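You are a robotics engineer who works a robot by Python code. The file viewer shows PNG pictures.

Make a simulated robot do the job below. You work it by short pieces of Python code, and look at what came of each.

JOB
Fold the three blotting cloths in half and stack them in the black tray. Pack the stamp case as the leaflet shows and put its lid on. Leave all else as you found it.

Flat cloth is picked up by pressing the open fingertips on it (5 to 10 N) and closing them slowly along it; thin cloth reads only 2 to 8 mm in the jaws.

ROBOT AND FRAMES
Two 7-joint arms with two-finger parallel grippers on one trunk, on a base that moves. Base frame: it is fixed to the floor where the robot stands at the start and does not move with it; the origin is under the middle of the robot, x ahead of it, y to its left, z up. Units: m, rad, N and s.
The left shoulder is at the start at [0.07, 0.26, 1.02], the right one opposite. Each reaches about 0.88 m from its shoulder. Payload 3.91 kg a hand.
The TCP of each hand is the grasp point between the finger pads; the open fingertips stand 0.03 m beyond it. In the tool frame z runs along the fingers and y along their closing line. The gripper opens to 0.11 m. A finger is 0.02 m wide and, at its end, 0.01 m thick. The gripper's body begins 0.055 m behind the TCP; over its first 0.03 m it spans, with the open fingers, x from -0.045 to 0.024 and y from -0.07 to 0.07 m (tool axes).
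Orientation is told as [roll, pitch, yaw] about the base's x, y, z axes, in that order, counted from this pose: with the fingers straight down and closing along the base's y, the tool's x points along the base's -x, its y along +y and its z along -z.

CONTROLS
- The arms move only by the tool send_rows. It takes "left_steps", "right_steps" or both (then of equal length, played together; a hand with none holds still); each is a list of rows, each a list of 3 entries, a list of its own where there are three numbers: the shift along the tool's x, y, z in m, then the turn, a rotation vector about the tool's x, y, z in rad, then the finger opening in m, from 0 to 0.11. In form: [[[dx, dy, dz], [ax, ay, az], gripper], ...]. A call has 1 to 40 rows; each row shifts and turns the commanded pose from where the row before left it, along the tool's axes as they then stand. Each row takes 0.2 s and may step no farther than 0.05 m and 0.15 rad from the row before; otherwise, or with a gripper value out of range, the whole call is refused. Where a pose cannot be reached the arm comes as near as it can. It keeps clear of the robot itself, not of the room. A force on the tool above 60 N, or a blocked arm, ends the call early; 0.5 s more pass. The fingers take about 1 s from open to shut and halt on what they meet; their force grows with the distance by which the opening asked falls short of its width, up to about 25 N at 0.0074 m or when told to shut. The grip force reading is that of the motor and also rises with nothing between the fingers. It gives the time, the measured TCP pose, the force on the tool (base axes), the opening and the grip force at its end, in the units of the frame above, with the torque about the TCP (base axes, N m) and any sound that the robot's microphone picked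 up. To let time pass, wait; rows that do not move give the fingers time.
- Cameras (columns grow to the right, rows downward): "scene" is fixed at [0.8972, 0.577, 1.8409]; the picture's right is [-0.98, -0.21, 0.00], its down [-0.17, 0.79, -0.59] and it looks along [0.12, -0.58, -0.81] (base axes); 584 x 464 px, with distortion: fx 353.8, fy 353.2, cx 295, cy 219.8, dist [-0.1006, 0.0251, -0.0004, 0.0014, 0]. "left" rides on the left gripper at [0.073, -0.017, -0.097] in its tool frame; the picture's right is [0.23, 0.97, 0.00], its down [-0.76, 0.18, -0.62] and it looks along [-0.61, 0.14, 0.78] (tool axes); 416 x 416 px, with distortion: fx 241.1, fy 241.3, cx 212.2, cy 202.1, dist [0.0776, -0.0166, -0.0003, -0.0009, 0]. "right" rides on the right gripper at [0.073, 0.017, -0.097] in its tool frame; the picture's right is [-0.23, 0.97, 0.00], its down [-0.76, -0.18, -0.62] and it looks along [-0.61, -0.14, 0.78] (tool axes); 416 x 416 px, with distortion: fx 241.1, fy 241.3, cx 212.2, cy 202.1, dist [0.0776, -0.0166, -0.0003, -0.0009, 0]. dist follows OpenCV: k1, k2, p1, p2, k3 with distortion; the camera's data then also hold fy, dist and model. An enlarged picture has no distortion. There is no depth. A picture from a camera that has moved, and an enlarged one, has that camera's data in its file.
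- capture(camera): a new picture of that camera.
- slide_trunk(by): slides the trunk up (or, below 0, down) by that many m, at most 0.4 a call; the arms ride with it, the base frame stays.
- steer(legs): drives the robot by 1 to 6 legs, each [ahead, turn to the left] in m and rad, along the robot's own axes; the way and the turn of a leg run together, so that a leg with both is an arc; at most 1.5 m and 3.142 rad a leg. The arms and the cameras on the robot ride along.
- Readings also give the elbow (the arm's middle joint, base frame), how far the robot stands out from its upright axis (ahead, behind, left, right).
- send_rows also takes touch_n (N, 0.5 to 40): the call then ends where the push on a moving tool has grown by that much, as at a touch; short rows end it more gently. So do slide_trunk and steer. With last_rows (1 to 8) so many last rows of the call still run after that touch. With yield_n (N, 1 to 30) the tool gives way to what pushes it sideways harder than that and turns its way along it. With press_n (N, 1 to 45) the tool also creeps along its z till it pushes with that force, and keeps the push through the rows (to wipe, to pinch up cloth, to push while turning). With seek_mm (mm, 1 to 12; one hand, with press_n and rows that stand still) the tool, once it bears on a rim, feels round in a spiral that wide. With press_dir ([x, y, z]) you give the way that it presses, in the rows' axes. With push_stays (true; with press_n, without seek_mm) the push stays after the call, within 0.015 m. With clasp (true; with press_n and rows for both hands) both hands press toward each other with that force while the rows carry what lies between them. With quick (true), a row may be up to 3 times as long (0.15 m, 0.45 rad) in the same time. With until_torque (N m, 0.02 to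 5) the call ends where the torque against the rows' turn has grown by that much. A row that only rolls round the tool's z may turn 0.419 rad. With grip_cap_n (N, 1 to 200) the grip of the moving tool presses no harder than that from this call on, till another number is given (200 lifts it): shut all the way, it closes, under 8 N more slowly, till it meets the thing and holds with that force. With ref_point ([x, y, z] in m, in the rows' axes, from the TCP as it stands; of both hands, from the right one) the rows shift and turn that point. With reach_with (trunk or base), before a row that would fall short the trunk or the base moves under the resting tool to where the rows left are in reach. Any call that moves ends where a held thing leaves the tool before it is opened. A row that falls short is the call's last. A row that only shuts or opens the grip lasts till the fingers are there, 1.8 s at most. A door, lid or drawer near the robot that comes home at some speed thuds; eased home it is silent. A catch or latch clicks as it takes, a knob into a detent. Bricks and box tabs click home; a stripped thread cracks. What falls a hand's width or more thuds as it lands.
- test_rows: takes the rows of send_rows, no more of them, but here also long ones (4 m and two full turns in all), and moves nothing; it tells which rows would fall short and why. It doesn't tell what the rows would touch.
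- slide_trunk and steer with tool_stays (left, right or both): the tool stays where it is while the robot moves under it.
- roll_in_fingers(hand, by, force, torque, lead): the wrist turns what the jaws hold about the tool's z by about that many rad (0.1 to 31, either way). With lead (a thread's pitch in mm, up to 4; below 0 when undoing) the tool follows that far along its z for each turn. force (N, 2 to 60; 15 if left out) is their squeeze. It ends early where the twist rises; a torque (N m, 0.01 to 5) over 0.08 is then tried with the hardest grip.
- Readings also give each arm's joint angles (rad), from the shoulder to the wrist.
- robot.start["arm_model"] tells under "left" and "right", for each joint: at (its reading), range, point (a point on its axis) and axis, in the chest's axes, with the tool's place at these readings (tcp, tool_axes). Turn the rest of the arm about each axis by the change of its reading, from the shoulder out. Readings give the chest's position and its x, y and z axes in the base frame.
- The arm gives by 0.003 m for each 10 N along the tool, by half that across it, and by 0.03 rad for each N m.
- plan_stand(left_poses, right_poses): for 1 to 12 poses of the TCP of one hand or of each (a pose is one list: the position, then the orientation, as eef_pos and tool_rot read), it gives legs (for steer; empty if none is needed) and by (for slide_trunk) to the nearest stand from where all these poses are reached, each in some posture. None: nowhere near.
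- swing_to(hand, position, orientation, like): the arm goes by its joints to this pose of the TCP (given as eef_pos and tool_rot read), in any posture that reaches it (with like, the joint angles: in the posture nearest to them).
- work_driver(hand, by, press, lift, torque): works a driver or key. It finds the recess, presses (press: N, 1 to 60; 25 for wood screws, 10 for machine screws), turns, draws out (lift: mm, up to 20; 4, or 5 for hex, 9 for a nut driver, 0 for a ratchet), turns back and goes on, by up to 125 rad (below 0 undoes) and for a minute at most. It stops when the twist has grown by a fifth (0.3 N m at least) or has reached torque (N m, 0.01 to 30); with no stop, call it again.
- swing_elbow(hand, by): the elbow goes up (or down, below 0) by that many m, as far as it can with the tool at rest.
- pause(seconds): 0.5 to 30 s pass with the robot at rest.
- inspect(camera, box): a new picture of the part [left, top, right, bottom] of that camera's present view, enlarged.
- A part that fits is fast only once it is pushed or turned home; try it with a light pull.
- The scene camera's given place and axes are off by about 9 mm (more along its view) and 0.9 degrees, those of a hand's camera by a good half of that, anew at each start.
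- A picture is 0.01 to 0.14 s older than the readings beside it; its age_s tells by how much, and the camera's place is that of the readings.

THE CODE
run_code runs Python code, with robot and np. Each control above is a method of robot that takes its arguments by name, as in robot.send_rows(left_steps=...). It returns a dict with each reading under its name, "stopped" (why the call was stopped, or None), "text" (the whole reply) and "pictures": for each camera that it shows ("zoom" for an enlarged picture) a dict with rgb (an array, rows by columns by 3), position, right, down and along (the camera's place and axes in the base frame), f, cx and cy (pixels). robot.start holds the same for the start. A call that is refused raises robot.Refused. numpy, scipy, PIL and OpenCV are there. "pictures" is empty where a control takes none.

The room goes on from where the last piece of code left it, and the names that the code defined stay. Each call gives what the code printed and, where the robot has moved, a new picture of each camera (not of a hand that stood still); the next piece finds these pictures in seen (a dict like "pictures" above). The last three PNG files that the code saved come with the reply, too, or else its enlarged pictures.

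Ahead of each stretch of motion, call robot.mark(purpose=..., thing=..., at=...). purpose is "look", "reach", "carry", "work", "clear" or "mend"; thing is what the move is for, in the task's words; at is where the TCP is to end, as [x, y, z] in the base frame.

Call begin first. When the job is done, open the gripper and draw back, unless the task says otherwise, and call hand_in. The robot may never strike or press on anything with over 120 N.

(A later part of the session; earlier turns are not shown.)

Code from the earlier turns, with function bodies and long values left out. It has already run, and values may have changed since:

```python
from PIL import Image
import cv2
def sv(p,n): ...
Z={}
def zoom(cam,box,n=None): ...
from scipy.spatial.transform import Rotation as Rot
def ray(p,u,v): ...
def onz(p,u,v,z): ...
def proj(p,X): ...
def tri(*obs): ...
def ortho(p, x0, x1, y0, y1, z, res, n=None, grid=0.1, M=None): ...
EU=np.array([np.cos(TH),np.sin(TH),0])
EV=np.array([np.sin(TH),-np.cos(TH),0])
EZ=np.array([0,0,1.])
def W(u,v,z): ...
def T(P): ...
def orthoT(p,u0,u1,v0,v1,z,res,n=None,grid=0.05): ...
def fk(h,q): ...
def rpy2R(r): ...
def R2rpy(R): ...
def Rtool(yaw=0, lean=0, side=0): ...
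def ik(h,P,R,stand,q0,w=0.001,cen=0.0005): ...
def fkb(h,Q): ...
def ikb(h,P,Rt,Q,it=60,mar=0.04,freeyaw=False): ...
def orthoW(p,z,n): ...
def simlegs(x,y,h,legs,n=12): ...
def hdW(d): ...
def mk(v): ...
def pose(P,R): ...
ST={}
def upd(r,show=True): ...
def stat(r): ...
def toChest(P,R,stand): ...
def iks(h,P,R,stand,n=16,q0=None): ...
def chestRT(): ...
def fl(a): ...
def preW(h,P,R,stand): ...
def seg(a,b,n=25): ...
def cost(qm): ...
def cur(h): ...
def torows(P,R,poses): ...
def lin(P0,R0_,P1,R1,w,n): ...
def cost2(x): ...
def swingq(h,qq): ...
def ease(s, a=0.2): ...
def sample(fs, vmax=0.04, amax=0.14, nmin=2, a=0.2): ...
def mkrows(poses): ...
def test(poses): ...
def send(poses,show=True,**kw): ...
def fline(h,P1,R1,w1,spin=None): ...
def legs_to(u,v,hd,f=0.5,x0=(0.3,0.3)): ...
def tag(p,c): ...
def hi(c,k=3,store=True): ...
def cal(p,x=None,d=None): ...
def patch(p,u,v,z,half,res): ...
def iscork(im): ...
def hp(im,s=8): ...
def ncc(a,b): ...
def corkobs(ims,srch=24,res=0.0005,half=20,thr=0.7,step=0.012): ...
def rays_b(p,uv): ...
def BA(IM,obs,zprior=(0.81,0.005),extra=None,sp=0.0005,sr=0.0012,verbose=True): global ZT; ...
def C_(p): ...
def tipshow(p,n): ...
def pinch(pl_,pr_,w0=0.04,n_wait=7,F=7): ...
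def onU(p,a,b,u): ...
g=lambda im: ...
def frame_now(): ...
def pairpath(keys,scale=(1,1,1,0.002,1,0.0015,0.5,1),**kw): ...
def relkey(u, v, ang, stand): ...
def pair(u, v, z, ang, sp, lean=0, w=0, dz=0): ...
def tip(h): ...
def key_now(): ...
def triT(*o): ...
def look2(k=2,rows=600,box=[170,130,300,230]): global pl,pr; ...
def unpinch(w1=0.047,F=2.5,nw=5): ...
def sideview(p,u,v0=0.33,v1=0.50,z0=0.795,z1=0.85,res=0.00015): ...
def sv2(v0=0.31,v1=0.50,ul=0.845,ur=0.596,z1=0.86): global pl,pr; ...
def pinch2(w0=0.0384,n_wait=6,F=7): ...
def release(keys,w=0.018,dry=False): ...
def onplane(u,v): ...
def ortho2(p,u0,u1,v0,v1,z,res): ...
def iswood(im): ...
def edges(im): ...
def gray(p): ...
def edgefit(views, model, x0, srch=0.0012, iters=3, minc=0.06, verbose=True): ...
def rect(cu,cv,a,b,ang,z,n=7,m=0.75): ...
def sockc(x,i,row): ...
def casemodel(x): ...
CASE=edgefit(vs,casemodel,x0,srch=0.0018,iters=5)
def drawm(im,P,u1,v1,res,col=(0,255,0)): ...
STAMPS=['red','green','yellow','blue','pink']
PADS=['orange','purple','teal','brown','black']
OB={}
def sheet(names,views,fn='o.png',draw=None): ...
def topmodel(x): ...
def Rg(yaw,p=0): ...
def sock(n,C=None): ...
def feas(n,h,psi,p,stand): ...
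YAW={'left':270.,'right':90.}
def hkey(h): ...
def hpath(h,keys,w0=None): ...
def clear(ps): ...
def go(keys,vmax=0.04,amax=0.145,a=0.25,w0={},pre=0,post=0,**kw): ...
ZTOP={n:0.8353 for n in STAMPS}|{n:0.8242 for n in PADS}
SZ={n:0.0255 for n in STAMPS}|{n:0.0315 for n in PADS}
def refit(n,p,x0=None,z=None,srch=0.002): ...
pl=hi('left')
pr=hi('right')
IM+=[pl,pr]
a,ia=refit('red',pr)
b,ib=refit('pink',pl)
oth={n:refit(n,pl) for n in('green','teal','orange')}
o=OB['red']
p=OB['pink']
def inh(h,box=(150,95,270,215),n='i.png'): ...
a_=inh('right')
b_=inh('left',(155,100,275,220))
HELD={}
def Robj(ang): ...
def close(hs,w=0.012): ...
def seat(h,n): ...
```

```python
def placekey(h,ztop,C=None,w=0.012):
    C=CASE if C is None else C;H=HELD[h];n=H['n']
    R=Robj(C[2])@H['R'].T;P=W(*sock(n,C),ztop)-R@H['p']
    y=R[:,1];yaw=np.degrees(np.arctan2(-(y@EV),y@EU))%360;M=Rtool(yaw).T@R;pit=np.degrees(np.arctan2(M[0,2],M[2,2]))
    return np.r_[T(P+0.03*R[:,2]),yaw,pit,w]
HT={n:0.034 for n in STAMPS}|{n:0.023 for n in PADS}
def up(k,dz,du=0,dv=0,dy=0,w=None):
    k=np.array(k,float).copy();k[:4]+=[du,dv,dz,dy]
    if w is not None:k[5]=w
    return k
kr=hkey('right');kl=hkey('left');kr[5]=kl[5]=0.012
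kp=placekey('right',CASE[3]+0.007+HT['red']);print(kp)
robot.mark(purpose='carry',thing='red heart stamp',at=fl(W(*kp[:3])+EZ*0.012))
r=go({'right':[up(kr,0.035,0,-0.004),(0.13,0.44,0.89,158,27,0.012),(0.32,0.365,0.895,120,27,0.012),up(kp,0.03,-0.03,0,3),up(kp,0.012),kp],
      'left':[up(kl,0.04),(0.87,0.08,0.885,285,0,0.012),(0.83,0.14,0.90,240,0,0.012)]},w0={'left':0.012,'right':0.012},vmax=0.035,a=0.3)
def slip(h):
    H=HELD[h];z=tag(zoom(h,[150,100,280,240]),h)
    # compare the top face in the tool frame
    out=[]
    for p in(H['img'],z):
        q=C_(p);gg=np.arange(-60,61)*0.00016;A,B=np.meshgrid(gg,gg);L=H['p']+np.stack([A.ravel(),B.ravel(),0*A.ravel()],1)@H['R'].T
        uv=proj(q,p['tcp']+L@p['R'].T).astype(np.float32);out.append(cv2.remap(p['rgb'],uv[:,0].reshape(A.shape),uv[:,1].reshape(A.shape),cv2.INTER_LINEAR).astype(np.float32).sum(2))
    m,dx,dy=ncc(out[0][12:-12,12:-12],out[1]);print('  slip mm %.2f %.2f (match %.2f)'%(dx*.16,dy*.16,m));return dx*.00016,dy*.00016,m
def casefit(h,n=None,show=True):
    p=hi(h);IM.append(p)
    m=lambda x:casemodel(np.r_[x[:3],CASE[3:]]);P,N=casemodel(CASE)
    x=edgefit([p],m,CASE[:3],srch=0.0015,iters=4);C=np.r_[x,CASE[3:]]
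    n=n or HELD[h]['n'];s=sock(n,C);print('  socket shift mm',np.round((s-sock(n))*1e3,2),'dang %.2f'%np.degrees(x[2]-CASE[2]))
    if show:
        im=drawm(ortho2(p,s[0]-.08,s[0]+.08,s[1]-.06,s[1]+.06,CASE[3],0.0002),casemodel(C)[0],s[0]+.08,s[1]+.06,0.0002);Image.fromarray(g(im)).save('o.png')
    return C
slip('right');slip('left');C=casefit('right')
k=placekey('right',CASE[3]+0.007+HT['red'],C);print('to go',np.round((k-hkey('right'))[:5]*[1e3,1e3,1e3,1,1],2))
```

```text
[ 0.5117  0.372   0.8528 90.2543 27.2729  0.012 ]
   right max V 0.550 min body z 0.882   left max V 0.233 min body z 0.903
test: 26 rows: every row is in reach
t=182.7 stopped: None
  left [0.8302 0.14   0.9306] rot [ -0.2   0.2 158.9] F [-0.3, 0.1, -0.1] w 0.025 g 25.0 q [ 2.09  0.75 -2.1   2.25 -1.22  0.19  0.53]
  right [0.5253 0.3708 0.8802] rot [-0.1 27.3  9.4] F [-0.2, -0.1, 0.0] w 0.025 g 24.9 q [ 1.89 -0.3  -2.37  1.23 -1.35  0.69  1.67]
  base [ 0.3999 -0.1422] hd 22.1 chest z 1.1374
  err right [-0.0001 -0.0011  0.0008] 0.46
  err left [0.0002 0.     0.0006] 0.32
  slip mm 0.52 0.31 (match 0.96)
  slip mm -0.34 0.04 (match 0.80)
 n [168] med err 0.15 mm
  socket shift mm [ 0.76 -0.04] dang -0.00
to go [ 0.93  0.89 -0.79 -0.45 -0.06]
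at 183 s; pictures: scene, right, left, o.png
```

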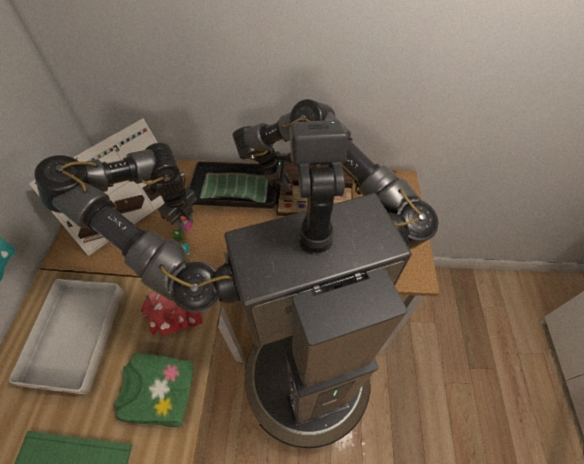

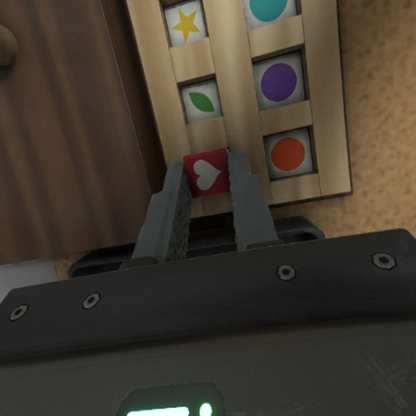

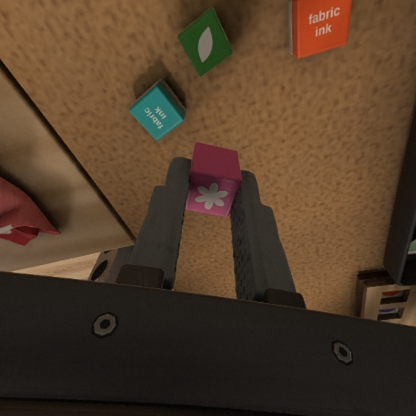

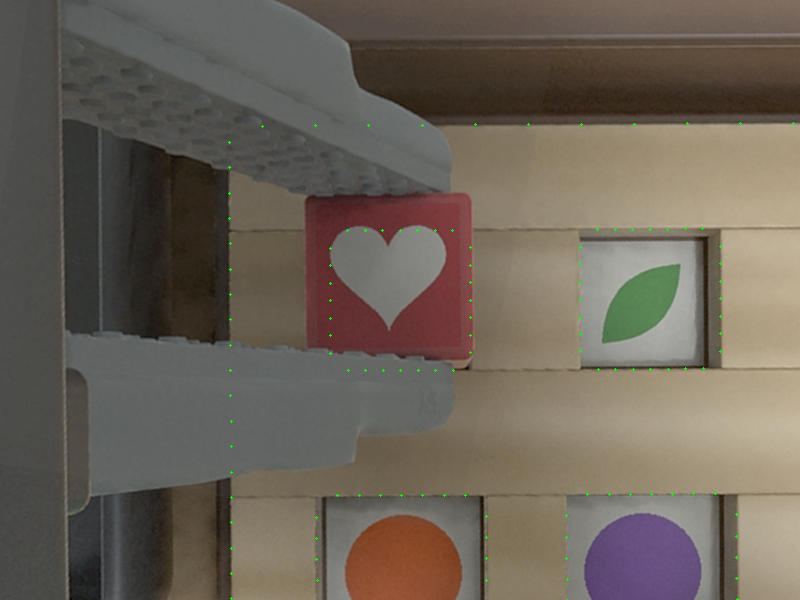

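```python
rr=robot.capture(camera='right');print([k for k in rr if k!='pictures'])
NOM={}
for h in('left','right'):
    L=[p for p in IM if p['cam']==h];pc=np.array([p['R'].T@(p['position']-p['tcp']) for p in L]);Rc=Rot.from_matrix([p['R'].T@np.stack([p['right'],p['down'],p['along']],1) for p in L])
    NOM[h]=(np.median(pc,0),Rc.mean().as_matrix());print(h,NOM[h][0]*1e3,'sd',pc.std(0)*1e3,'rot sd',(Rc*Rc.mean().inv()).as_rotvec().std(0)*1e3)
    print(np.round((pc-NOM[h][0])*1e3,1).tolist())
def campose(p):
    pc,Rc=NOM[p['cam']];R=Rot.from_matrix(np.stack([p['right'],p['down'],p['along']],1)@Rc.T).as_matrix();return p['position']-R@pc,R
for i in range(3):
    p=tag(zoom('right',[150,100,280,240]),'right');print(T(campose(p)[0]),T(cur('right')[0]),R2rpy(campose(p)[1]),ST['right_tool_rot'])
```

```text
['stopped', 'text', 'taken']
left [ 72.8887 -16.9738 -97.5949] sd [0.3021 0.0794 0.2016] rot sd [0.5874 1.2154 0.571 ]
[[-0.2, 0.0, -0.0], [-0.0, -0.1, 0.1], [0.1, 0.1, 0.0], [0.0, -0.0, -0.1], [-0.3, 0.1, 0.1], [0.2, 0.1, -0.0], [0.3, 0.1, 0.1], [0.1, -0.1, 0.1], [-0.1, -0.0, -0.2], [-0.3, 0.1, -0.2], [-0.9, -0.1, -0.7], [0.1, -0.1, 0.0]]
right [ 72.3313  16.7197 -97.5113] sd [0.3217 0.1859 0.1592] rot sd [0.5962 0.7766 0.4636]
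[[-0.1, 0.1, -0.0], [0.3, -0.2, 0.1], [-0.2, -0.0, -0.1], [-0.1, 0.1, 0.0], [0.0, 0.0, 0.1], [-0.2, 0.1, 0.2], [-0.3, 0.3, -0.3], [0.1, -0.1, 0.0], [-0.1, -0.0, -0.0], [0.0, 0.2, 0.0], [0.7, 0.5, -0.4], [0.8, -0.2, 0.2], [0.2, -0.1, -0.2]]
[0.5253 0.3709 0.8805] [0.5253 0.3708 0.8802] [-0.0018  0.4757  0.164 ] [-0.002, 0.477, 0.164]
[0.5253 0.3709 0.8805] [0.5253 0.3708 0.8802] [-0.0018  0.4757  0.164 ] [-0.002, 0.477, 0.164]
[0.5253 0.3709 0.8805] [0.5253 0.3708 0.8802] [-0.0018  0.4757  0.164 ] [-0.002, 0.477, 0.164]
at 183 s; pictures: 679_zoom.png, 680_zoom.png, 681_zoom.png
```

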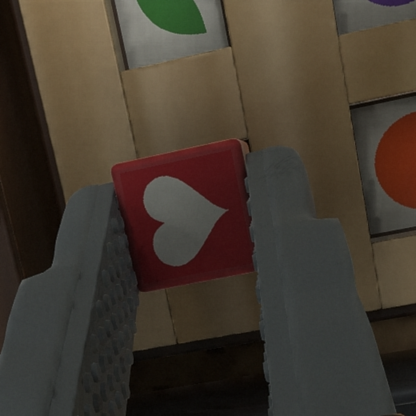

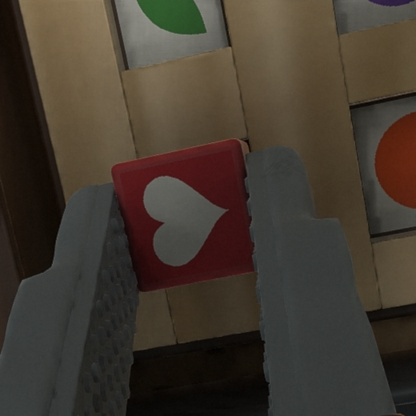

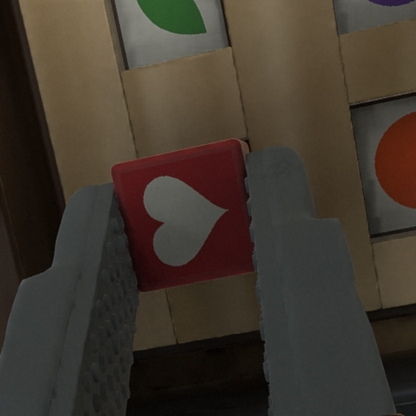

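```python
def tag(p,c):
    p['cam']=c;p['t']=ST['time']
    if c!='scene':
        p['tcp'],p['R']=campose(p);p['w']=ST[c+'_width'];ST[c+'_eef_pos']=p['tcp'].copy();ST[c+'_tool_rot']=R2rpy(p['R'])
    return p
for p in IM:
    if p['cam']!='scene':p['tcp'],p['R']=campose(p)
for h,H in HELD.items():
    z=H['img'];z['tcp'],z['R']=campose(z);H['p']=z['R'].T@(W(*H['x'][:3])-z['tcp']);H['R']=z['R'].T@Robj(H['x'][3]);print(H['p']*1e3);slip(h)
ZF=0.8132
def insert(h,C):
    n=HELD[h]['n'];k1=placekey(h,CASE[3]+0.002+HT[n],C);k2=placekey(h,ZF+HT[n]+0.0003,C)
    for k in(k1,k2):k[3]=YAW[h]+(k[3]-YAW[h]+180)%360-180
    print('to go',np.round((k1-hkey(h))[:5]*[1e3,1e3,1e3,1,1],2))
    r=go({h:[k1,k2]},w0={h:0.012},vmax=0.004,a=0,touch_n=6)
    P,R=cur(h);top=T(P+R@HELD[h]['p']);print('  bottom z %.4f'%(top[2]-HT[n]),'off mm',np.round((top[:2]-sock(n,C))*1e3,2));return top[2]-HT[n]
zb=insert('right',C)
```

```text
[ 0.3376 -0.368  11.5053]
  slip mm 0.01 0.03 (match 0.80)
[ 2.9471  0.224  20.4288]
  slip mm -0.03 0.03 (match 0.96)
to go [ 0.34  1.07 -5.68 -0.49 -0.08]
   right max V 0.442 min body z 0.893
test: 5 rows: every row is in reach
t=184.2 stopped: None
  left [0.8303 0.1398 0.9307] rot [ -0.1   0.2 158.9] F [-0.1, 0.1, 0.0] w 0.025 g 24.8 q [ 2.09  0.75 -2.1   2.25 -1.22  0.19  0.53]
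  right [0.5254 0.3715 0.864 ] rot [-0.1 27.2  8.9] F [-0.1, -0.1, 0.4] w 0.025 g 25.4 q [ 1.85 -0.3  -2.38  1.2  -1.34  0.68  1.68]
  base [ 0.3999 -0.1422] hd 22.1 chest z 1.1374
  err right [-0.0002 -0.0007 -0.0003] 0.11
  bottom z 0.8132 off mm [-0.25 -0.65]
at 184 s; pictures: scene, right, 682_zoom.png, 683_zoom.png
```

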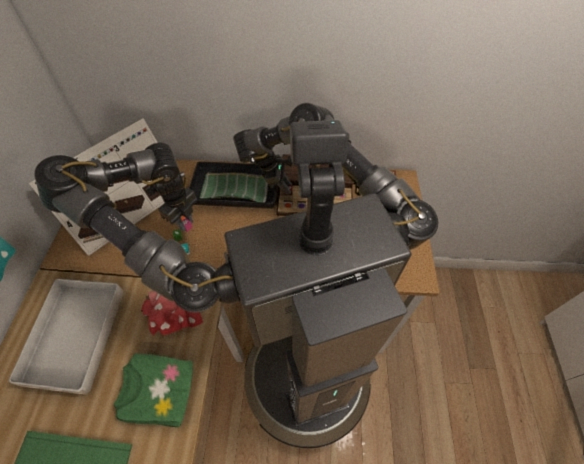

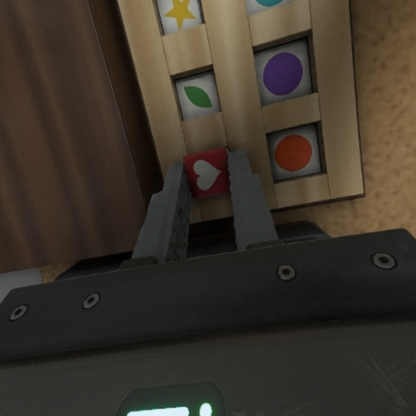

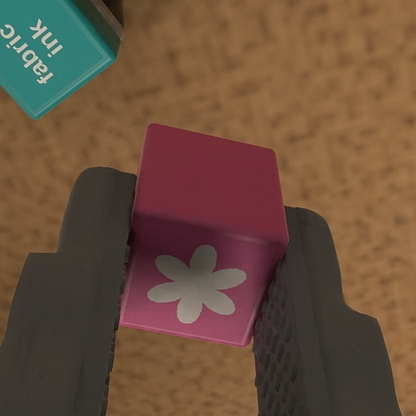

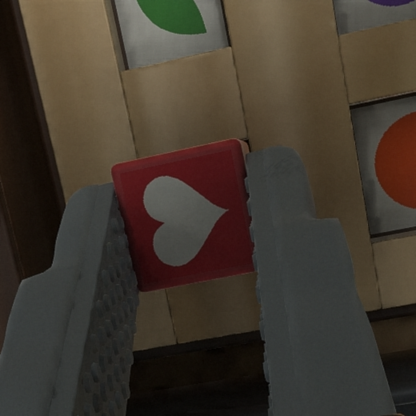

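```python
def zoom(cam,box,n=None):
    p=robot.inspect(camera=cam,box=box)['pictures']['zoom']
    if n: sv(p,n+'.png'); Z[n]=p
    return p
robot.mark(purpose='clear',thing='red heart stamp',at=fl(W(0.44,0.385,0.93)))
k=hkey('right')
r=go({'right':[up(k,0.02,0.004,w=0.036),(0.50,0.375,0.885,90,18,0.04),(0.44,0.38,0.90,90,0,0.04)]},w0={'right':0.036},pre=3,vmax=0.025,a=0.3)
pr=hi('right',2,False);sv(pr,'r.png')
robot.mark(purpose='carry',thing='pink flower stamp',at=fl(W(0.313,0.373,0.875)))
def turn(hd,ahead=0.0):
    h0=ST['robot x, y, heading'][2];r=upd(robot.steer(legs=[[float(ahead),float(hdW(hd)-h0)]]))
    for h in YAW:YAW[h]-=np.degrees(h0-ST['robot x, y, heading'][2])
    print(hkey('left'),hkey('right'));return r
r=turn(-4)
```

```text
right max V 0.450 min body z 0.892
test: 11 rows: every row is in reach
t=187.2 stopped: None
  left [0.8295 0.1394 0.9307] rot [ -0.2   0.2 158.9] F [0.3, 0.2, -0.3] w 0.025 g 24.9 q [ 2.09  0.75 -2.1   2.25 -1.22  0.19  0.53]
  right [0.4399 0.3802 0.9299] rot [ 0.4 -0.2  8.4] F [-0.1, -0.3, -0.1] w 0.0399 g 0.1 q [ 2.03  0.34 -2.09  1.89 -1.1   0.3   1.9 ]
  base [ 0.3999 -0.1422] hd 22.1 chest z 1.1379
  err right [-0.0001  0.0002 -0.0001] 0.57
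t=189.3 stopped: None
  left [0.6594 0.2998 0.9301] rot [ -0.1   0.1 132.7] F [0.0, 0.0, -0.2] w 0.025 g 25.0 q [ 2.09  0.75 -2.1   2.25 -1.22  0.19  0.53]
  right [0.2032 0.3429 0.9295] rot [  0.4  -0.1 -17.9] F [0.0, -0.2, -0.5] w 0.0399 g 0.1 q [ 2.03  0.34 -2.09  1.89 -1.1   0.3   1.9 ]
  base [ 0.4018 -0.1441] hd -4.4 chest z 1.1379
[  0.6595   0.2998   0.9001 213.9473   0.1146   0.025 ] [ 0.2033  0.3427  0.8995 63.3745 -0.1146  0.0399]
at 189 s; pictures: scene, right, left, r.png
```

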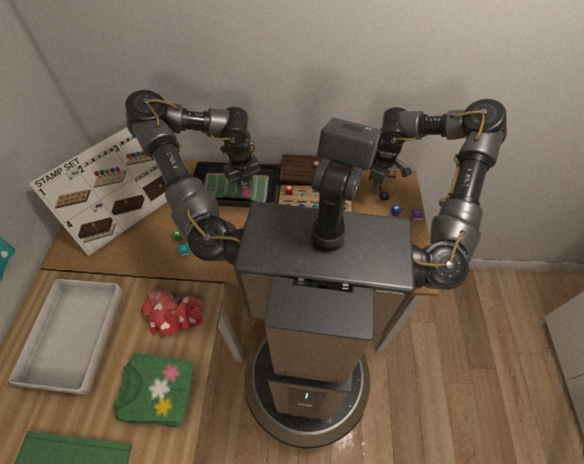

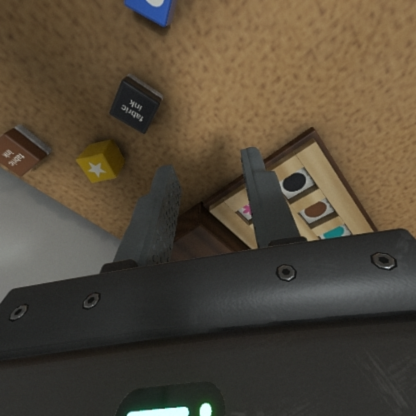

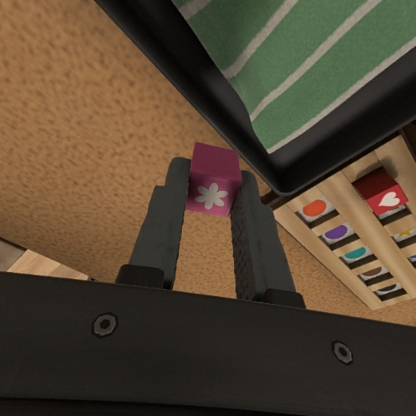

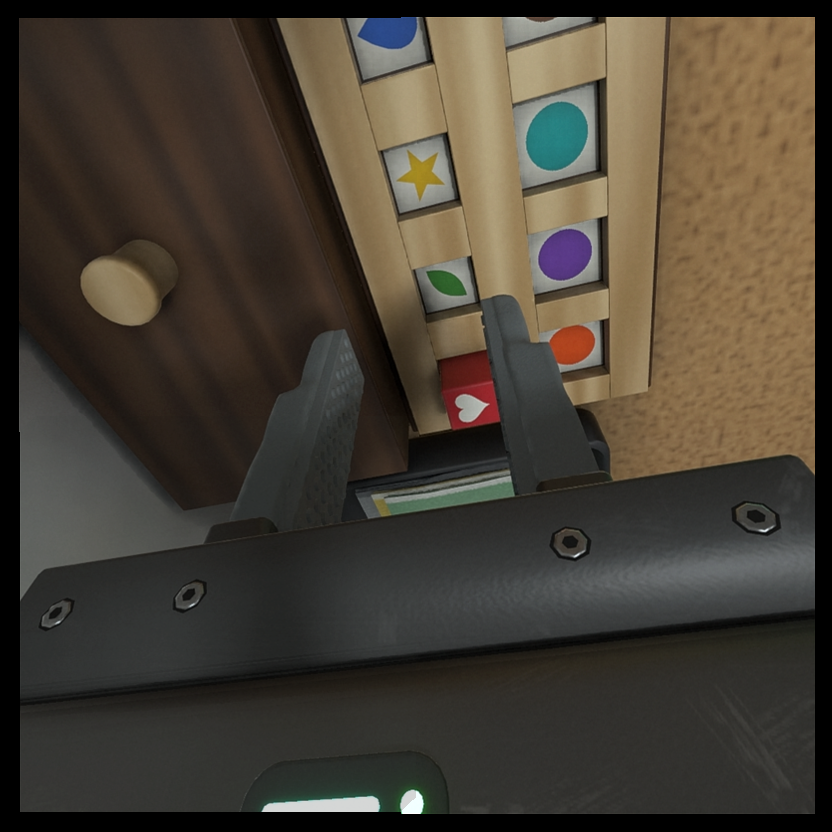

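```python
IM+=[pr]
def near(k,h,ref=None):
    k=np.array(k,float);ref=YAW[h] if ref is None else ref;k[3]=ref+(k[3]-ref+180)%360-180;return k
def pregrasp(n,yaw0,pit=0,w=None,dz=0.018):
    o=OB[n];a=np.degrees(o[3]);yaw=yaw0+(a-yaw0+45)%90-45
    return np.array([o[0],o[1],ZTOP[n]+dz,yaw,pit,w or (0.04 if n in STAMPS else 0.046)])
kp=near(placekey('left',CASE[3]+0.005+HT['pink']),'left');kb=pregrasp('blue',117);print(kp,kb)
r=go({'left':[(0.48,0.325,0.895,195,0,0.012),up(kp,0.035,0.03,-0.005,2),up(kp,0.012),kp],'right':[up(kb,0.03,0.01,0.002,-8),kb]},w0={'left':0.012},vmax=0.035,a=0.3)
slip('left');C=casefit('left');print('to go',np.round((near(placekey('left',CASE[3]+0.005+HT['pink'],C),'left')-hkey('left'))[:5]*[1e3,1e3,1e3,1,1],2))
pr=hi('right');IM.append(pr);OB['blue'],im=refit('blue',pr);Image.fromarray(g(im)).save('b.png')
```

```text
[  0.3126   0.3727   0.8425 180.5151  -0.1241   0.012 ] [  0.1173   0.3162   0.8533 116.8081   0.       0.04  ]
   left max V 0.481 min body z 0.927   right max V 0.426 min body z 0.938
test: 17 rows: every row is in reach
t=193.0 stopped: None
  left [0.3129 0.3731 0.8724] rot [-0.2 -0.1 99.2] F [-0.1, 0.1, -0.2] w 0.025 g 24.8 q [ 1.84 -0.2  -2.06  1.34 -1.1   0.38  0.08]
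  right [0.1174 0.3166 0.8834] rot [ 0.1 -0.1 35.2] F [-0.3, -0.2, 0.5] w 0.0399 g 0.0 q [ 1.98  0.55 -2.2   2.01 -1.07  0.16  0.85]
  base [ 0.4018 -0.144 ] hd -4.4 chest z 1.1381
  err left [ 0.0003  0.0003 -0.0001] 0.25
  err right [0.0001 0.0004 0.0001] 0.41
  slip mm 0.02 0.05 (match 0.70)
 n [168] med err 0.11 mm
  socket shift mm [0.74 0.03] dang -0.06
to go [ 0.59 -0.59  0.2  -0.03 -0.1 ]
blue shift mm [0.08 0.07] dang -0.2 size 25.7
at 193 s; pictures: scene, right, left, o.png, b.png
```

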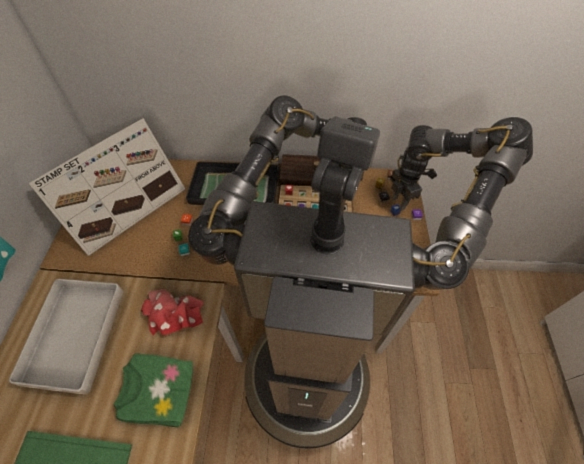

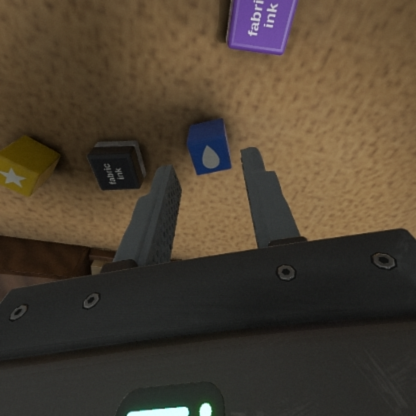

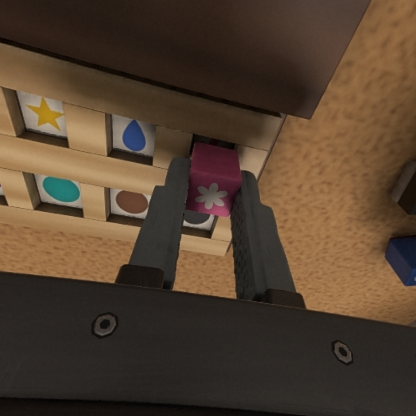

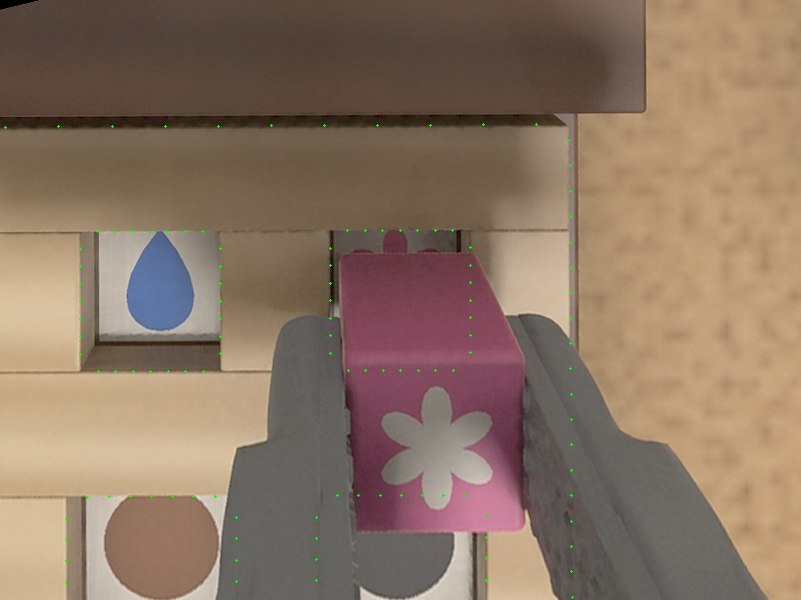

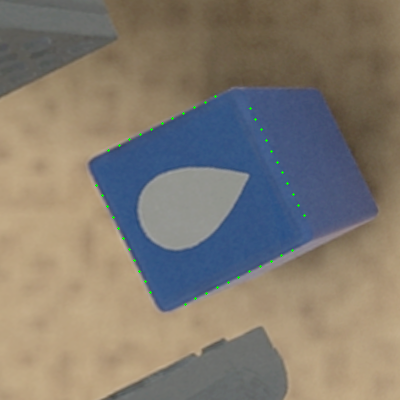

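```python
ZF=0.8128
zb=insert('left',C)
if zb<0.816:
    robot.mark(purpose='reach',thing='blue drop stamp',at=fl(W(*OB['blue'][:2],0.847)))
    k=hkey('left');kb=pregrasp('blue',117)
    r=go({'left':[up(k,0.0001,w=0.036),up(k,0.025,w=0.036),up(k,0.05,0.01,w=0.036)],'right':[up(kb,-0.015),up(kb,0.817-kb[2])]},w0={'left':0.036},pre=3,vmax=0.016,a=0.3)
    r=close(['right']);Image.fromarray(g(seat('right','blue'))).save('o.png')
```

```text
to go [ 0.59 -0.59 -2.8  -0.03 -0.1 ]
   left max V 0.481 min body z 0.914
test: 4 rows: every row is in reach
t=194.3 stopped: None
  left [0.3128 0.3716 0.8588] rot [-0.1 -0.1 99.2] F [0.0, 0.0, 0.2] w 0.025 g 24.4 q [ 1.82 -0.21 -2.07  1.34 -1.09  0.36  0.08]
  right [0.1173 0.3166 0.8834] rot [ 0.1 -0.2 35.7] F [-0.3, -0.4, 0.4] w 0.0399 g 0.1 q [ 1.98  0.55 -2.2   2.01 -1.07  0.16  0.84]
  base [ 0.4018 -0.144 ] hd -4.4 chest z 1.1381
  err left [-0.0005 -0.0012  0.0002] 0.12
  bottom z 0.8133 off mm [-0.54 -1.2 ]
   left max V 0.480 min body z 0.914   right max V 0.406 min body z 0.902
test: 8 rows: every row is in reach
t=196.8 stopped: None
  left [0.3234 0.3719 0.9095] rot [-0.1 -0.1 99.2] F [-0.1, 0.2, -0.2] w 0.0359 g 0.1 q [ 1.92 -0.17 -2.04  1.4  -1.11  0.43  0.1 ]
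  right [0.1174 0.316  0.8471] rot [-0.1  0.4 35.2] F [0.1, 0.3, -0.1] w 0.0399 g 0.1 q [ 1.9   0.54 -2.21  1.99 -1.04  0.07  0.84]
  base [ 0.4018 -0.144 ] hd -4.4 chest z 1.1375
  err left [0.0005 0.0003 0.0007] 0.11
  err right [-0.     -0.0003  0.0001] 0.44
t=197.5 stopped: None
  left [0.3233 0.372  0.9092] rot [-0.1 -0.1 99.2] F [0.0, 0.0, -0.2] w 0.0359 g 0.1 q [ 1.92 -0.17 -2.04  1.4  -1.11  0.43  0.1 ]
  right [0.1175 0.3162 0.8468] rot [-0.1  0.4 35.2] F [0.0, 0.1, 0.0] w 0.025 g 25.1 q [ 1.9   0.54 -2.21  1.99 -1.04  0.07  0.84]
  base [ 0.4018 -0.144 ] hd -4.4 chest z 1.1375
  err right [ 0.0001  0.0002 -0.0003] 0.0
blue shift mm [ 1.07 -0.08] dang -0.6 size 24.3
  in tool: top centre mm [-1.01 -0.26 11.62] width 0.025 yaw off 0.47
at 198 s; pictures: scene, right, left, o.png
```

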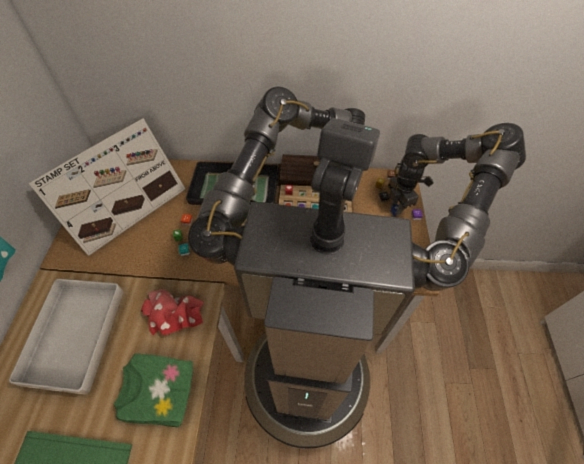

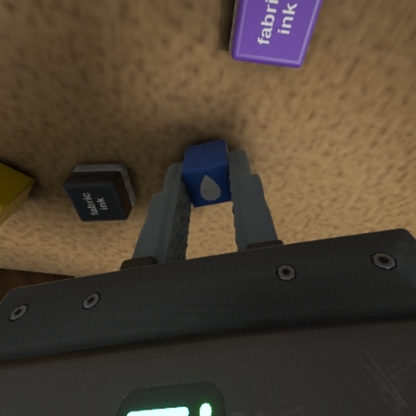

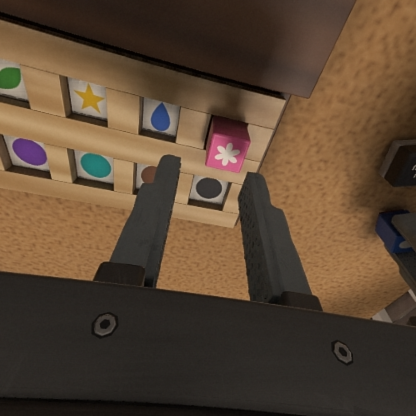

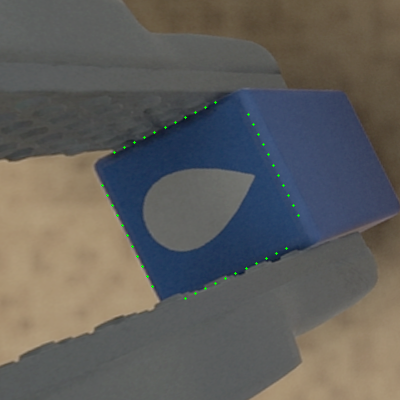

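```python
def seat(h,n,pre):
    z=tag(zoom(h,[150,100,280,240]),h);o=OB[n];res=0.00012
    A=patch(C_(pre),o[0],o[1],o[2],70,res).astype(np.float32).sum(2);B=patch(C_(z),o[0],o[1],o[2],100,res).astype(np.float32).sum(2)
    m,dx,dy=ncc(A,B);x=o.copy();x[0]+=dx*res;x[1]+=dy*res;P,R=cur(h)
    yaw=hkey(h)[3];d=(yaw-np.degrees(x[3])+45)%90-45;x[3]+=np.radians(d)   # the jaws square it up
    HELD[h]=dict(n=n,p=R.T@(W(*x[:3])-P),R=R.T@Robj(x[3]),img=z,x=x)
    print('  moved mm %.2f %.2f match %.2f'%(dx*res*1e3,dy*res*1e3,m),'in tool',np.round(HELD[h]['p']*1e3,2),'width',ST[h+'_width'],'yaw off %.2f'%d)
    return drawm(ortho2(z,x[0]-.03,x[0]+.03,x[1]-.03,x[1]+.03,x[2],0.00015)[:400,:400],topmodel(x)[0],x[0]+.03,x[1]+.03,0.00015)
Image.fromarray(g(seat('right','blue',pr))).save('b.png')
def carrykeys(h,mid=None,zc=0.89):
    n=HELD[h]['n'];k=hkey(h);k[5]=0.012;kp=placekey(h,CASE[3]+0.005+HT[n]);kp[3]=k[3]-np.degrees(HELD[h]['x'][3]-CASE[2]) if mid is None else mid
    kp[3]=near(placekey(h,0.86),h,kp[3])[3]
    d=kp[:2]-k[:2];e=d/np.linalg.norm(d);dy=kp[3]-k[3]
    a=up(k,0.03);b=up(k,zc-k[2],*(d*0.3),dy*0.3);c=up(kp,zc-kp[2]-0.008,*(-e*0.03),-dy*0.06);return [a,b,c,up(kp,0.012),kp]
ks=carrykeys('right');print(np.array(ks))
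robot.mark(purpose='carry',thing='blue drop stamp',at=fl(W(*ks[-1][:2],0.859)))
r=go({'right':ks,'left':[(0.45,0.35,0.905,205,0,0.02),(0.62,0.335,0.90,245,0,0.0),(0.70,0.335,0.895,268,0,0.0)]},w0={'right':0.012},vmax=0.035,a=0.25)
slip('right');C=casefit('right')
pl=hi('left',2,False);sv(pl,'l.png');zoom('scene',[175,145,290,225],'s');Z['s']['cam']='scene'
```

```text
moved mm 0.20 -0.25 match 0.97 in tool [-0.32  0.28 11.62] width 0.025 yaw off -0.11
[[  0.1173   0.3165   0.8469 116.471    0.3888   0.012 ]
 [  0.1911   0.3335   0.89   135.6254   0.3888   0.012 ]
 [  0.3341   0.3665   0.882  176.4882   0.3888   0.012 ]
 [  0.3633   0.3733   0.8546 180.3191   0.3888   0.012 ]
 [  0.3633   0.3733   0.8426 180.3191   0.3888   0.012 ]]
   right max V 0.481 min body z 0.907   left max V 0.480 min body z 0.965
test: 16 rows: every row is in reach
t=201.2 stopped: None
  left [0.6998 0.335  0.9224] rot [  -0.1    0.  -173.3] F [0.1, -0.1, -0.1] w 0.0 g 19.2 q [ 2.07  0.82 -2.13  2.09 -1.25  0.2   1.25]
  right [0.3631 0.3732 0.8734] rot [-0.2  0.5 99. ] F [-0.1, -0.1, -0.1] w 0.025 g 25.0 q [ 1.9  -0.09 -2.13  1.53 -0.99  0.34 -0.02]
  base [ 0.4018 -0.144 ] hd -4.4 chest z 1.1379
  err right [-0.0002  0.0001  0.0008] 0.27
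  err left [-0.0002 -0.     -0.0026] 0.13
  slip mm -0.05 0.15 (match 0.78)
 n [250] med err 0.14 mm
  socket shift mm [0.42 0.43] dang -0.00
at 201 s; pictures: scene, right, left, o.png, l.png, s.png
```

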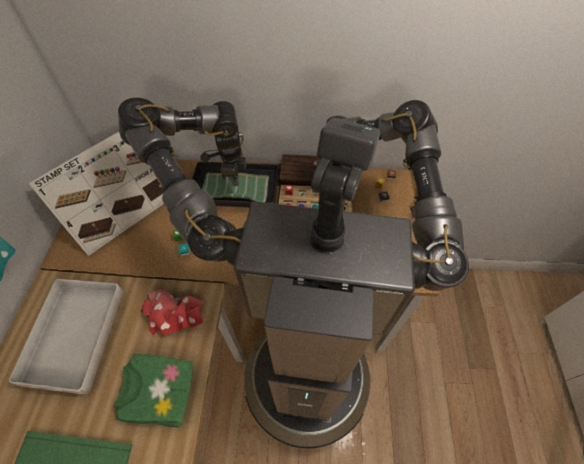

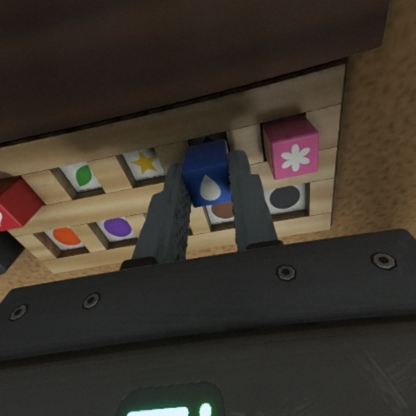

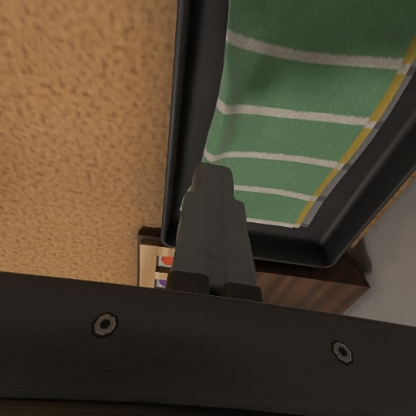

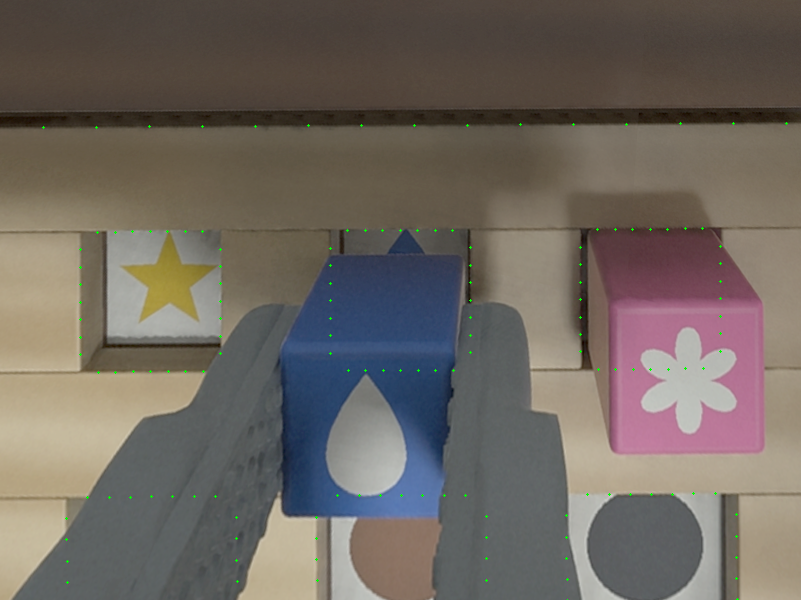

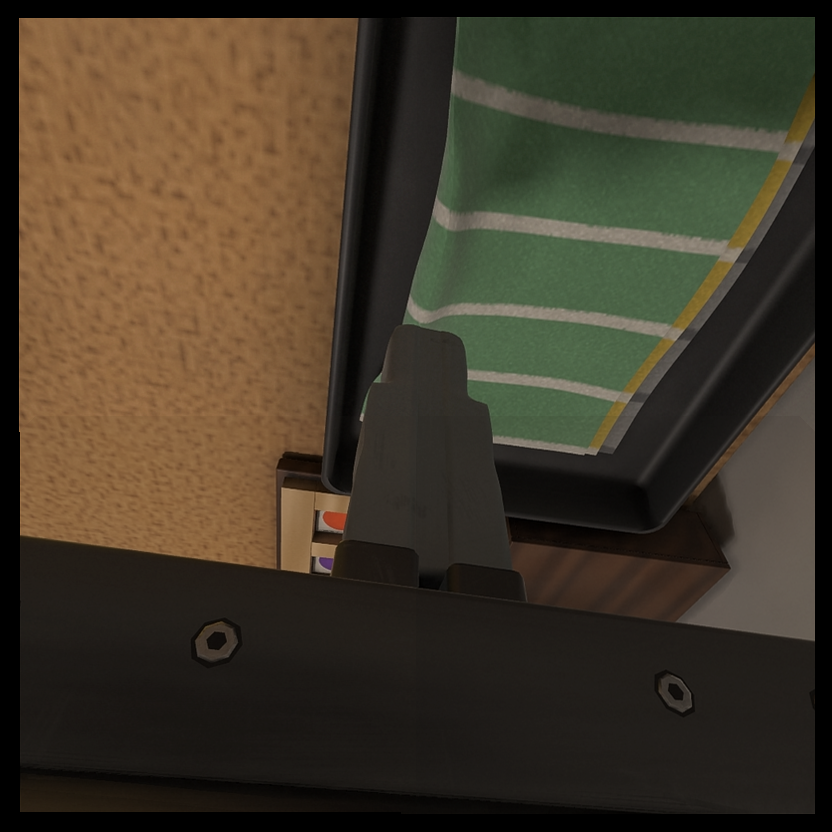

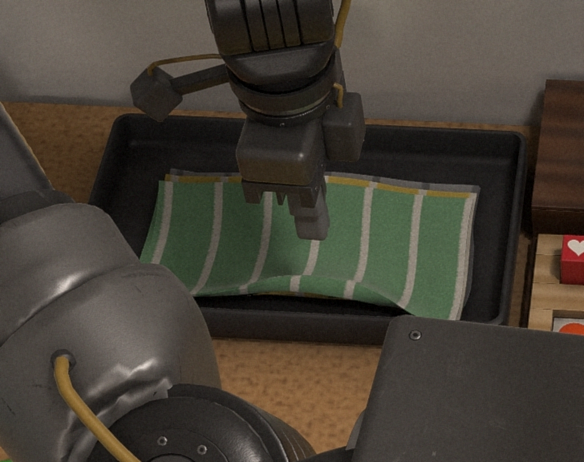

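```python
print('hump',triT((Z['s'],297,277),(pl,436,207)),triT((Z['s'],354,282),(pl,408,305)),triT((Z['s'],249,286),(pl,454,80)))
print('back edge',triT((Z['s'],466,197),(pl,590,452)),triT((Z['s'],371,187),(pl,672,333)))
zb=insert('right',C)
```

```text
hump (array([0.7215, 0.3356, 0.837 ]), [0.003, 0.003]) (array([0.6799, 0.3339, 0.8345]), [0.0046, 0.0046]) (array([0.7582, 0.3332, 0.8278]), [0.0024, 0.0024])
back edge (array([0.6069, 0.4454, 0.818 ]), [0.0009, 0.0009]) (array([0.6835, 0.4543, 0.8139]), [0.0007, 0.0007])
to go [ 0.37 -0.46 -3.91  0.05  0.02]
   right max V 0.481 min body z 0.913
test: 4 rows: every row is in reach
t=202.5 stopped: None
  left [0.6999 0.3349 0.9225] rot [  -0.1    0.  -173.4] F [0.0, 0.1, -0.1] w 0.0 g 19.7 q [ 2.07  0.82 -2.13  2.09 -1.25  0.2   1.25]
  right [0.3636 0.3727 0.8587] rot [-0.2  0.5 99. ] F [-0.3, -0.5, 0.1] w 0.025 g 24.6 q [ 1.87 -0.1  -2.14  1.52 -0.98  0.32 -0.02]
  base [ 0.4018 -0.144 ] hd -4.4 chest z 1.1379
  err right [-0.0001 -0.0008 -0.    ] 0.27
  bottom z 0.8131 off mm [ 0.   -0.81]
at 202 s; pictures: scene, right
```

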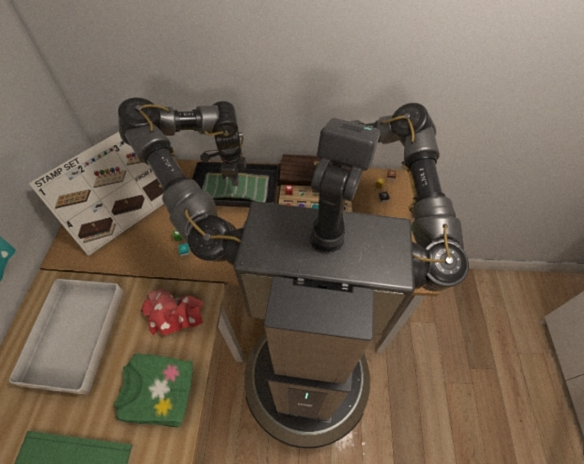

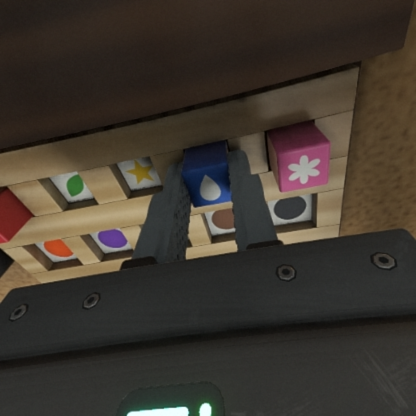

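```python
def insert(h,C,bias=(0.0002,0.0006)):
    n=HELD[h]['n'];k1=placekey(h,CASE[3]+0.002+HT[n],C);k2=placekey(h,ZF+HT[n]+0.0003,C)
    for k in(k1,k2):k[3]=YAW[h]+(k[3]-YAW[h]+180)%360-180;k[:2]+=bias
    print('to go',np.round((k1-hkey(h))[:5]*[1e3,1e3,1e3,1,1],2))
    r=go({h:[k1,k2]},w0={h:0.012},vmax=0.004,a=0,touch_n=6)
    P,R=cur(h);top=T(P+R@HELD[h]['p']);print('  bottom z %.4f'%(top[2]-HT[n]),'off mm',np.round((top[:2]-sock(n,C))*1e3,2));return top[2]-HT[n]
def leavekeys(h,kn,w,zc=0.885):
    k=hkey(h);k[5]=w;d=kn[:2]-k[:2];dy=kn[3]-k[3];dp=kn[4]-k[4];e=d/np.linalg.norm(d)
    a=up(k,0.028);b=up(k,zc-k[2],*(d*0.25),dy*0.25,kn[5]);c=up(kn,max(0.012,zc-kn[2]-0.008),*(-e*0.025),-dy*0.06);b[4]+=dp*0.25;c[4]-=dp*0.06;return [a,b,c,kn]
ky=pregrasp('yellow',64);print(ky)
robot.mark(purpose='reach',thing='yellow star stamp',at=fl(W(*ky[:2],0.847)))
r=go({'right':leavekeys('right',ky,0.035),'left':[(0.706,0.36,0.855,269,0,0),(0.706,0.354,0.835,270,0,0),(0.706,0.343,0.822,270,0,0),(0.706,0.341,0.816,270,0,0)]},w0={'right':0.035,'left':0},pre=3,vmax=0.035)
pr=hi('right');IM.append(pr);OB['yellow'],im=refit('yellow',pr);Image.fromarray(g(im)).save('b.png')
robot.mark(purpose='work',thing='folded blotting cloths',at=fl(W(0.706,0.341,0.84)))
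r=send({'left':[(*cur('left'),0)]*6},press_n=7)
```

```text
[ 0.1655  0.4458  0.8533 64.1758  0.      0.04  ]
   right max V 0.528 min body z 0.913   left max V 0.430 min body z 0.901
test: 29 rows: every row is in reach
t=208.9 stopped: None
  left [0.706  0.3409 0.8463] rot [   0.    -0.5 -171.2] F [0.0, -0.1, 0.1] w 0.0 g 19.7 q [ 1.89  0.82 -2.17  2.02 -1.14  0.04  1.22]
  right [0.1652 0.446  0.8836] rot [  0.2   0.2 -16.8] F [-0.1, 0.0, 0.3] w 0.0399 g 0.0 q [ 1.82  0.29 -2.06  1.36 -1.21  0.32  1.44]
  base [ 0.4018 -0.144 ] hd -4.4 chest z 1.1381
  err right [-0.0004  0.0002  0.0003] 0.4
  err left [-0.     -0.0001  0.0003] 0.52
yellow shift mm [ 0.85 -0.39] dang -0.0 size 26.0
t=210.4 stopped: None
  left [0.706  0.3415 0.8397] rot [   0.    -0.5 -171.2] F [-0.2, 0.2, 2.6] w 0.0 g 19.7 q [ 1.87  0.82 -2.18  2.01 -1.13  0.03  1.21]
  right [0.1653 0.4457 0.8839] rot [  0.2   0.2 -16.8] F [0.0, 0.0, 0.4] w 0.0399 g 0.1 q [ 1.82  0.29 -2.06  1.36 -1.21  0.32  1.44]
  base [ 0.4018 -0.144 ] hd -4.4 chest z 1.1381
  err left [ 0.      0.0006 -0.0066] 0.0
at 210 s; pictures: scene, right, left, b.png
```

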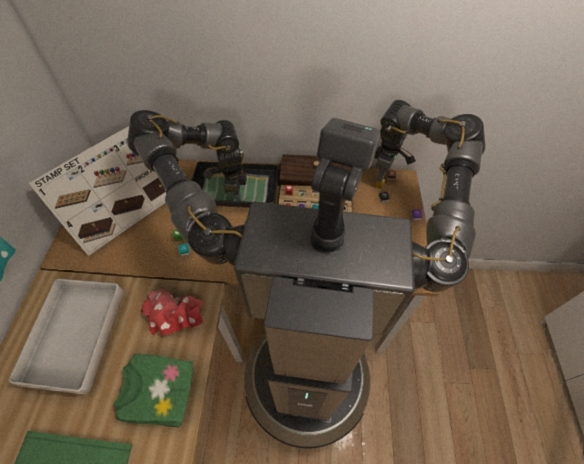

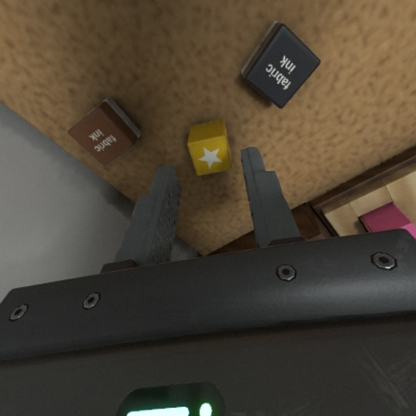

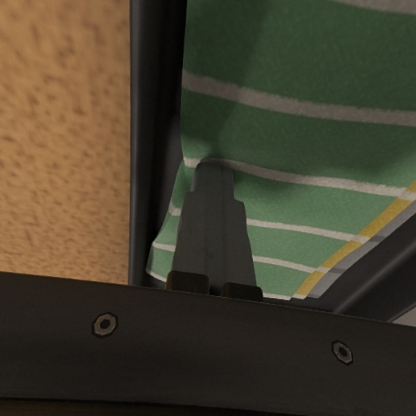

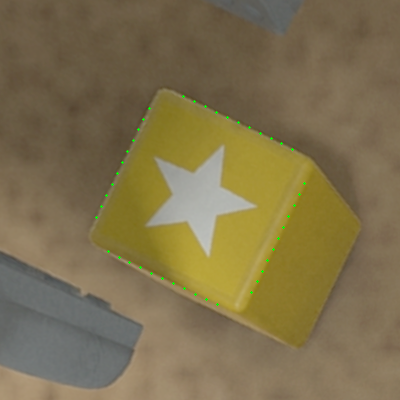

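```python
robot.mark(purpose='reach',thing='yellow star stamp',at=fl(W(*OB['yellow'][:2],0.847)))
ky=pregrasp('yellow',64);k=hkey('left')
r=go({'right':[up(ky,-0.015),up(ky,0.817-ky[2])],'left':[up(k,0.045,w=0),(0.735,0.32,0.885,270,0,0.02),(0.775,0.275,0.89,269,0,0.04)]},w0={'left':0},vmax=0.03,a=0.3)
r=close(['right']);im=seat('right','yellow',pr)
ks=carrykeys('right');print(ks[-1])
robot.mark(purpose='carry',thing='yellow star stamp',at=fl(W(*ks[-1][:2],0.859)))
ks=[ks[0],(0.215,0.405,0.888,71,0,0.012),(0.33,0.372,0.892,85,0,0.012)]+ks[2:]
r=go({'right':ks},w0={'right':0.012},vmax=0.035,a=0.25)
slip('right');C=casefit('right');zoom('scene',[175,145,290,225],'s')
```

```text
right max V 0.529 min body z 0.902   left max V 0.412 min body z 0.901
test: 8 rows: every row is in reach
t=212.5 stopped: None
  left [0.7746 0.2743 0.9192] rot [   0.     0.2 -172.4] F [-0.1, -0.1, -0.2] w 0.0384 g 0.1 q [ 2.15  1.09 -2.18  2.26 -1.35  0.15  1.16]
  right [0.166  0.4453 0.847 ] rot [ -0.2   0.  -17.3] F [-0.4, -0.1, 0.2] w 0.0399 g 0.1 q [ 1.75  0.29 -2.07  1.35 -1.17  0.26  1.45]
  base [ 0.4018 -0.144 ] hd -4.4 chest z 1.1388
  err right [-0.0004 -0.0001  0.    ] 0.25
  err left [-0.0004 -0.0007 -0.0008] 0.28
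t=213.3 stopped: None
  left [0.7744 0.2742 0.9185] rot [   0.     0.2 -172.4] F [0.2, 0.1, -0.1] w 0.0384 g 0.0 q [ 2.15  1.09 -2.18  2.26 -1.35  0.14  1.16]
  right [0.1664 0.4457 0.8468] rot [ -0.1   0.  -17.3] F [-0.4, 0.1, 0.1] w 0.025 g 25.0 q [ 1.75  0.29 -2.07  1.34 -1.17  0.26  1.45]
  base [ 0.4018 -0.1441] hd -4.4 chest z 1.1388
  err right [ 0.0004  0.0004 -0.0002] 0.06
  moved mm 0.21 0.04 match 0.81 in tool [ 0.09  0.21 11.52] width 0.025 yaw off -0.20
[ 0.4131  0.3728  0.8425 90.3191  0.0197  0.012 ]
   right max V 0.528 min body z 0.907
test: 14 rows: every row is in reach
t=216.5 stopped: None
  left [0.7745 0.2743 0.9185] rot [   0.     0.2 -172.4] F [-0.1, 0.1, 0.0] w 0.0384 g 0.0 q [ 2.15  1.09 -2.18  2.26 -1.35  0.15  1.16]
  right [0.413  0.3733 0.8724] rot [-0.2 -0.1  9.2] F [-0.2, 0.4, 0.0] w 0.025 g 24.8 q [ 1.8  -0.18 -1.96  1.35 -1.19  0.31  1.47]
  base [ 0.4018 -0.144 ] hd -4.4 chest z 1.1372
  err right [-0.      0.0005 -0.0001] 0.31
  slip mm -0.01 -0.05 (match 0.96)
 n [165] med err 0.08 mm
  socket shift mm [ 0.18 -0.49] dang 0.03
at 216 s; pictures: scene, right, left, o.png, s.png
```

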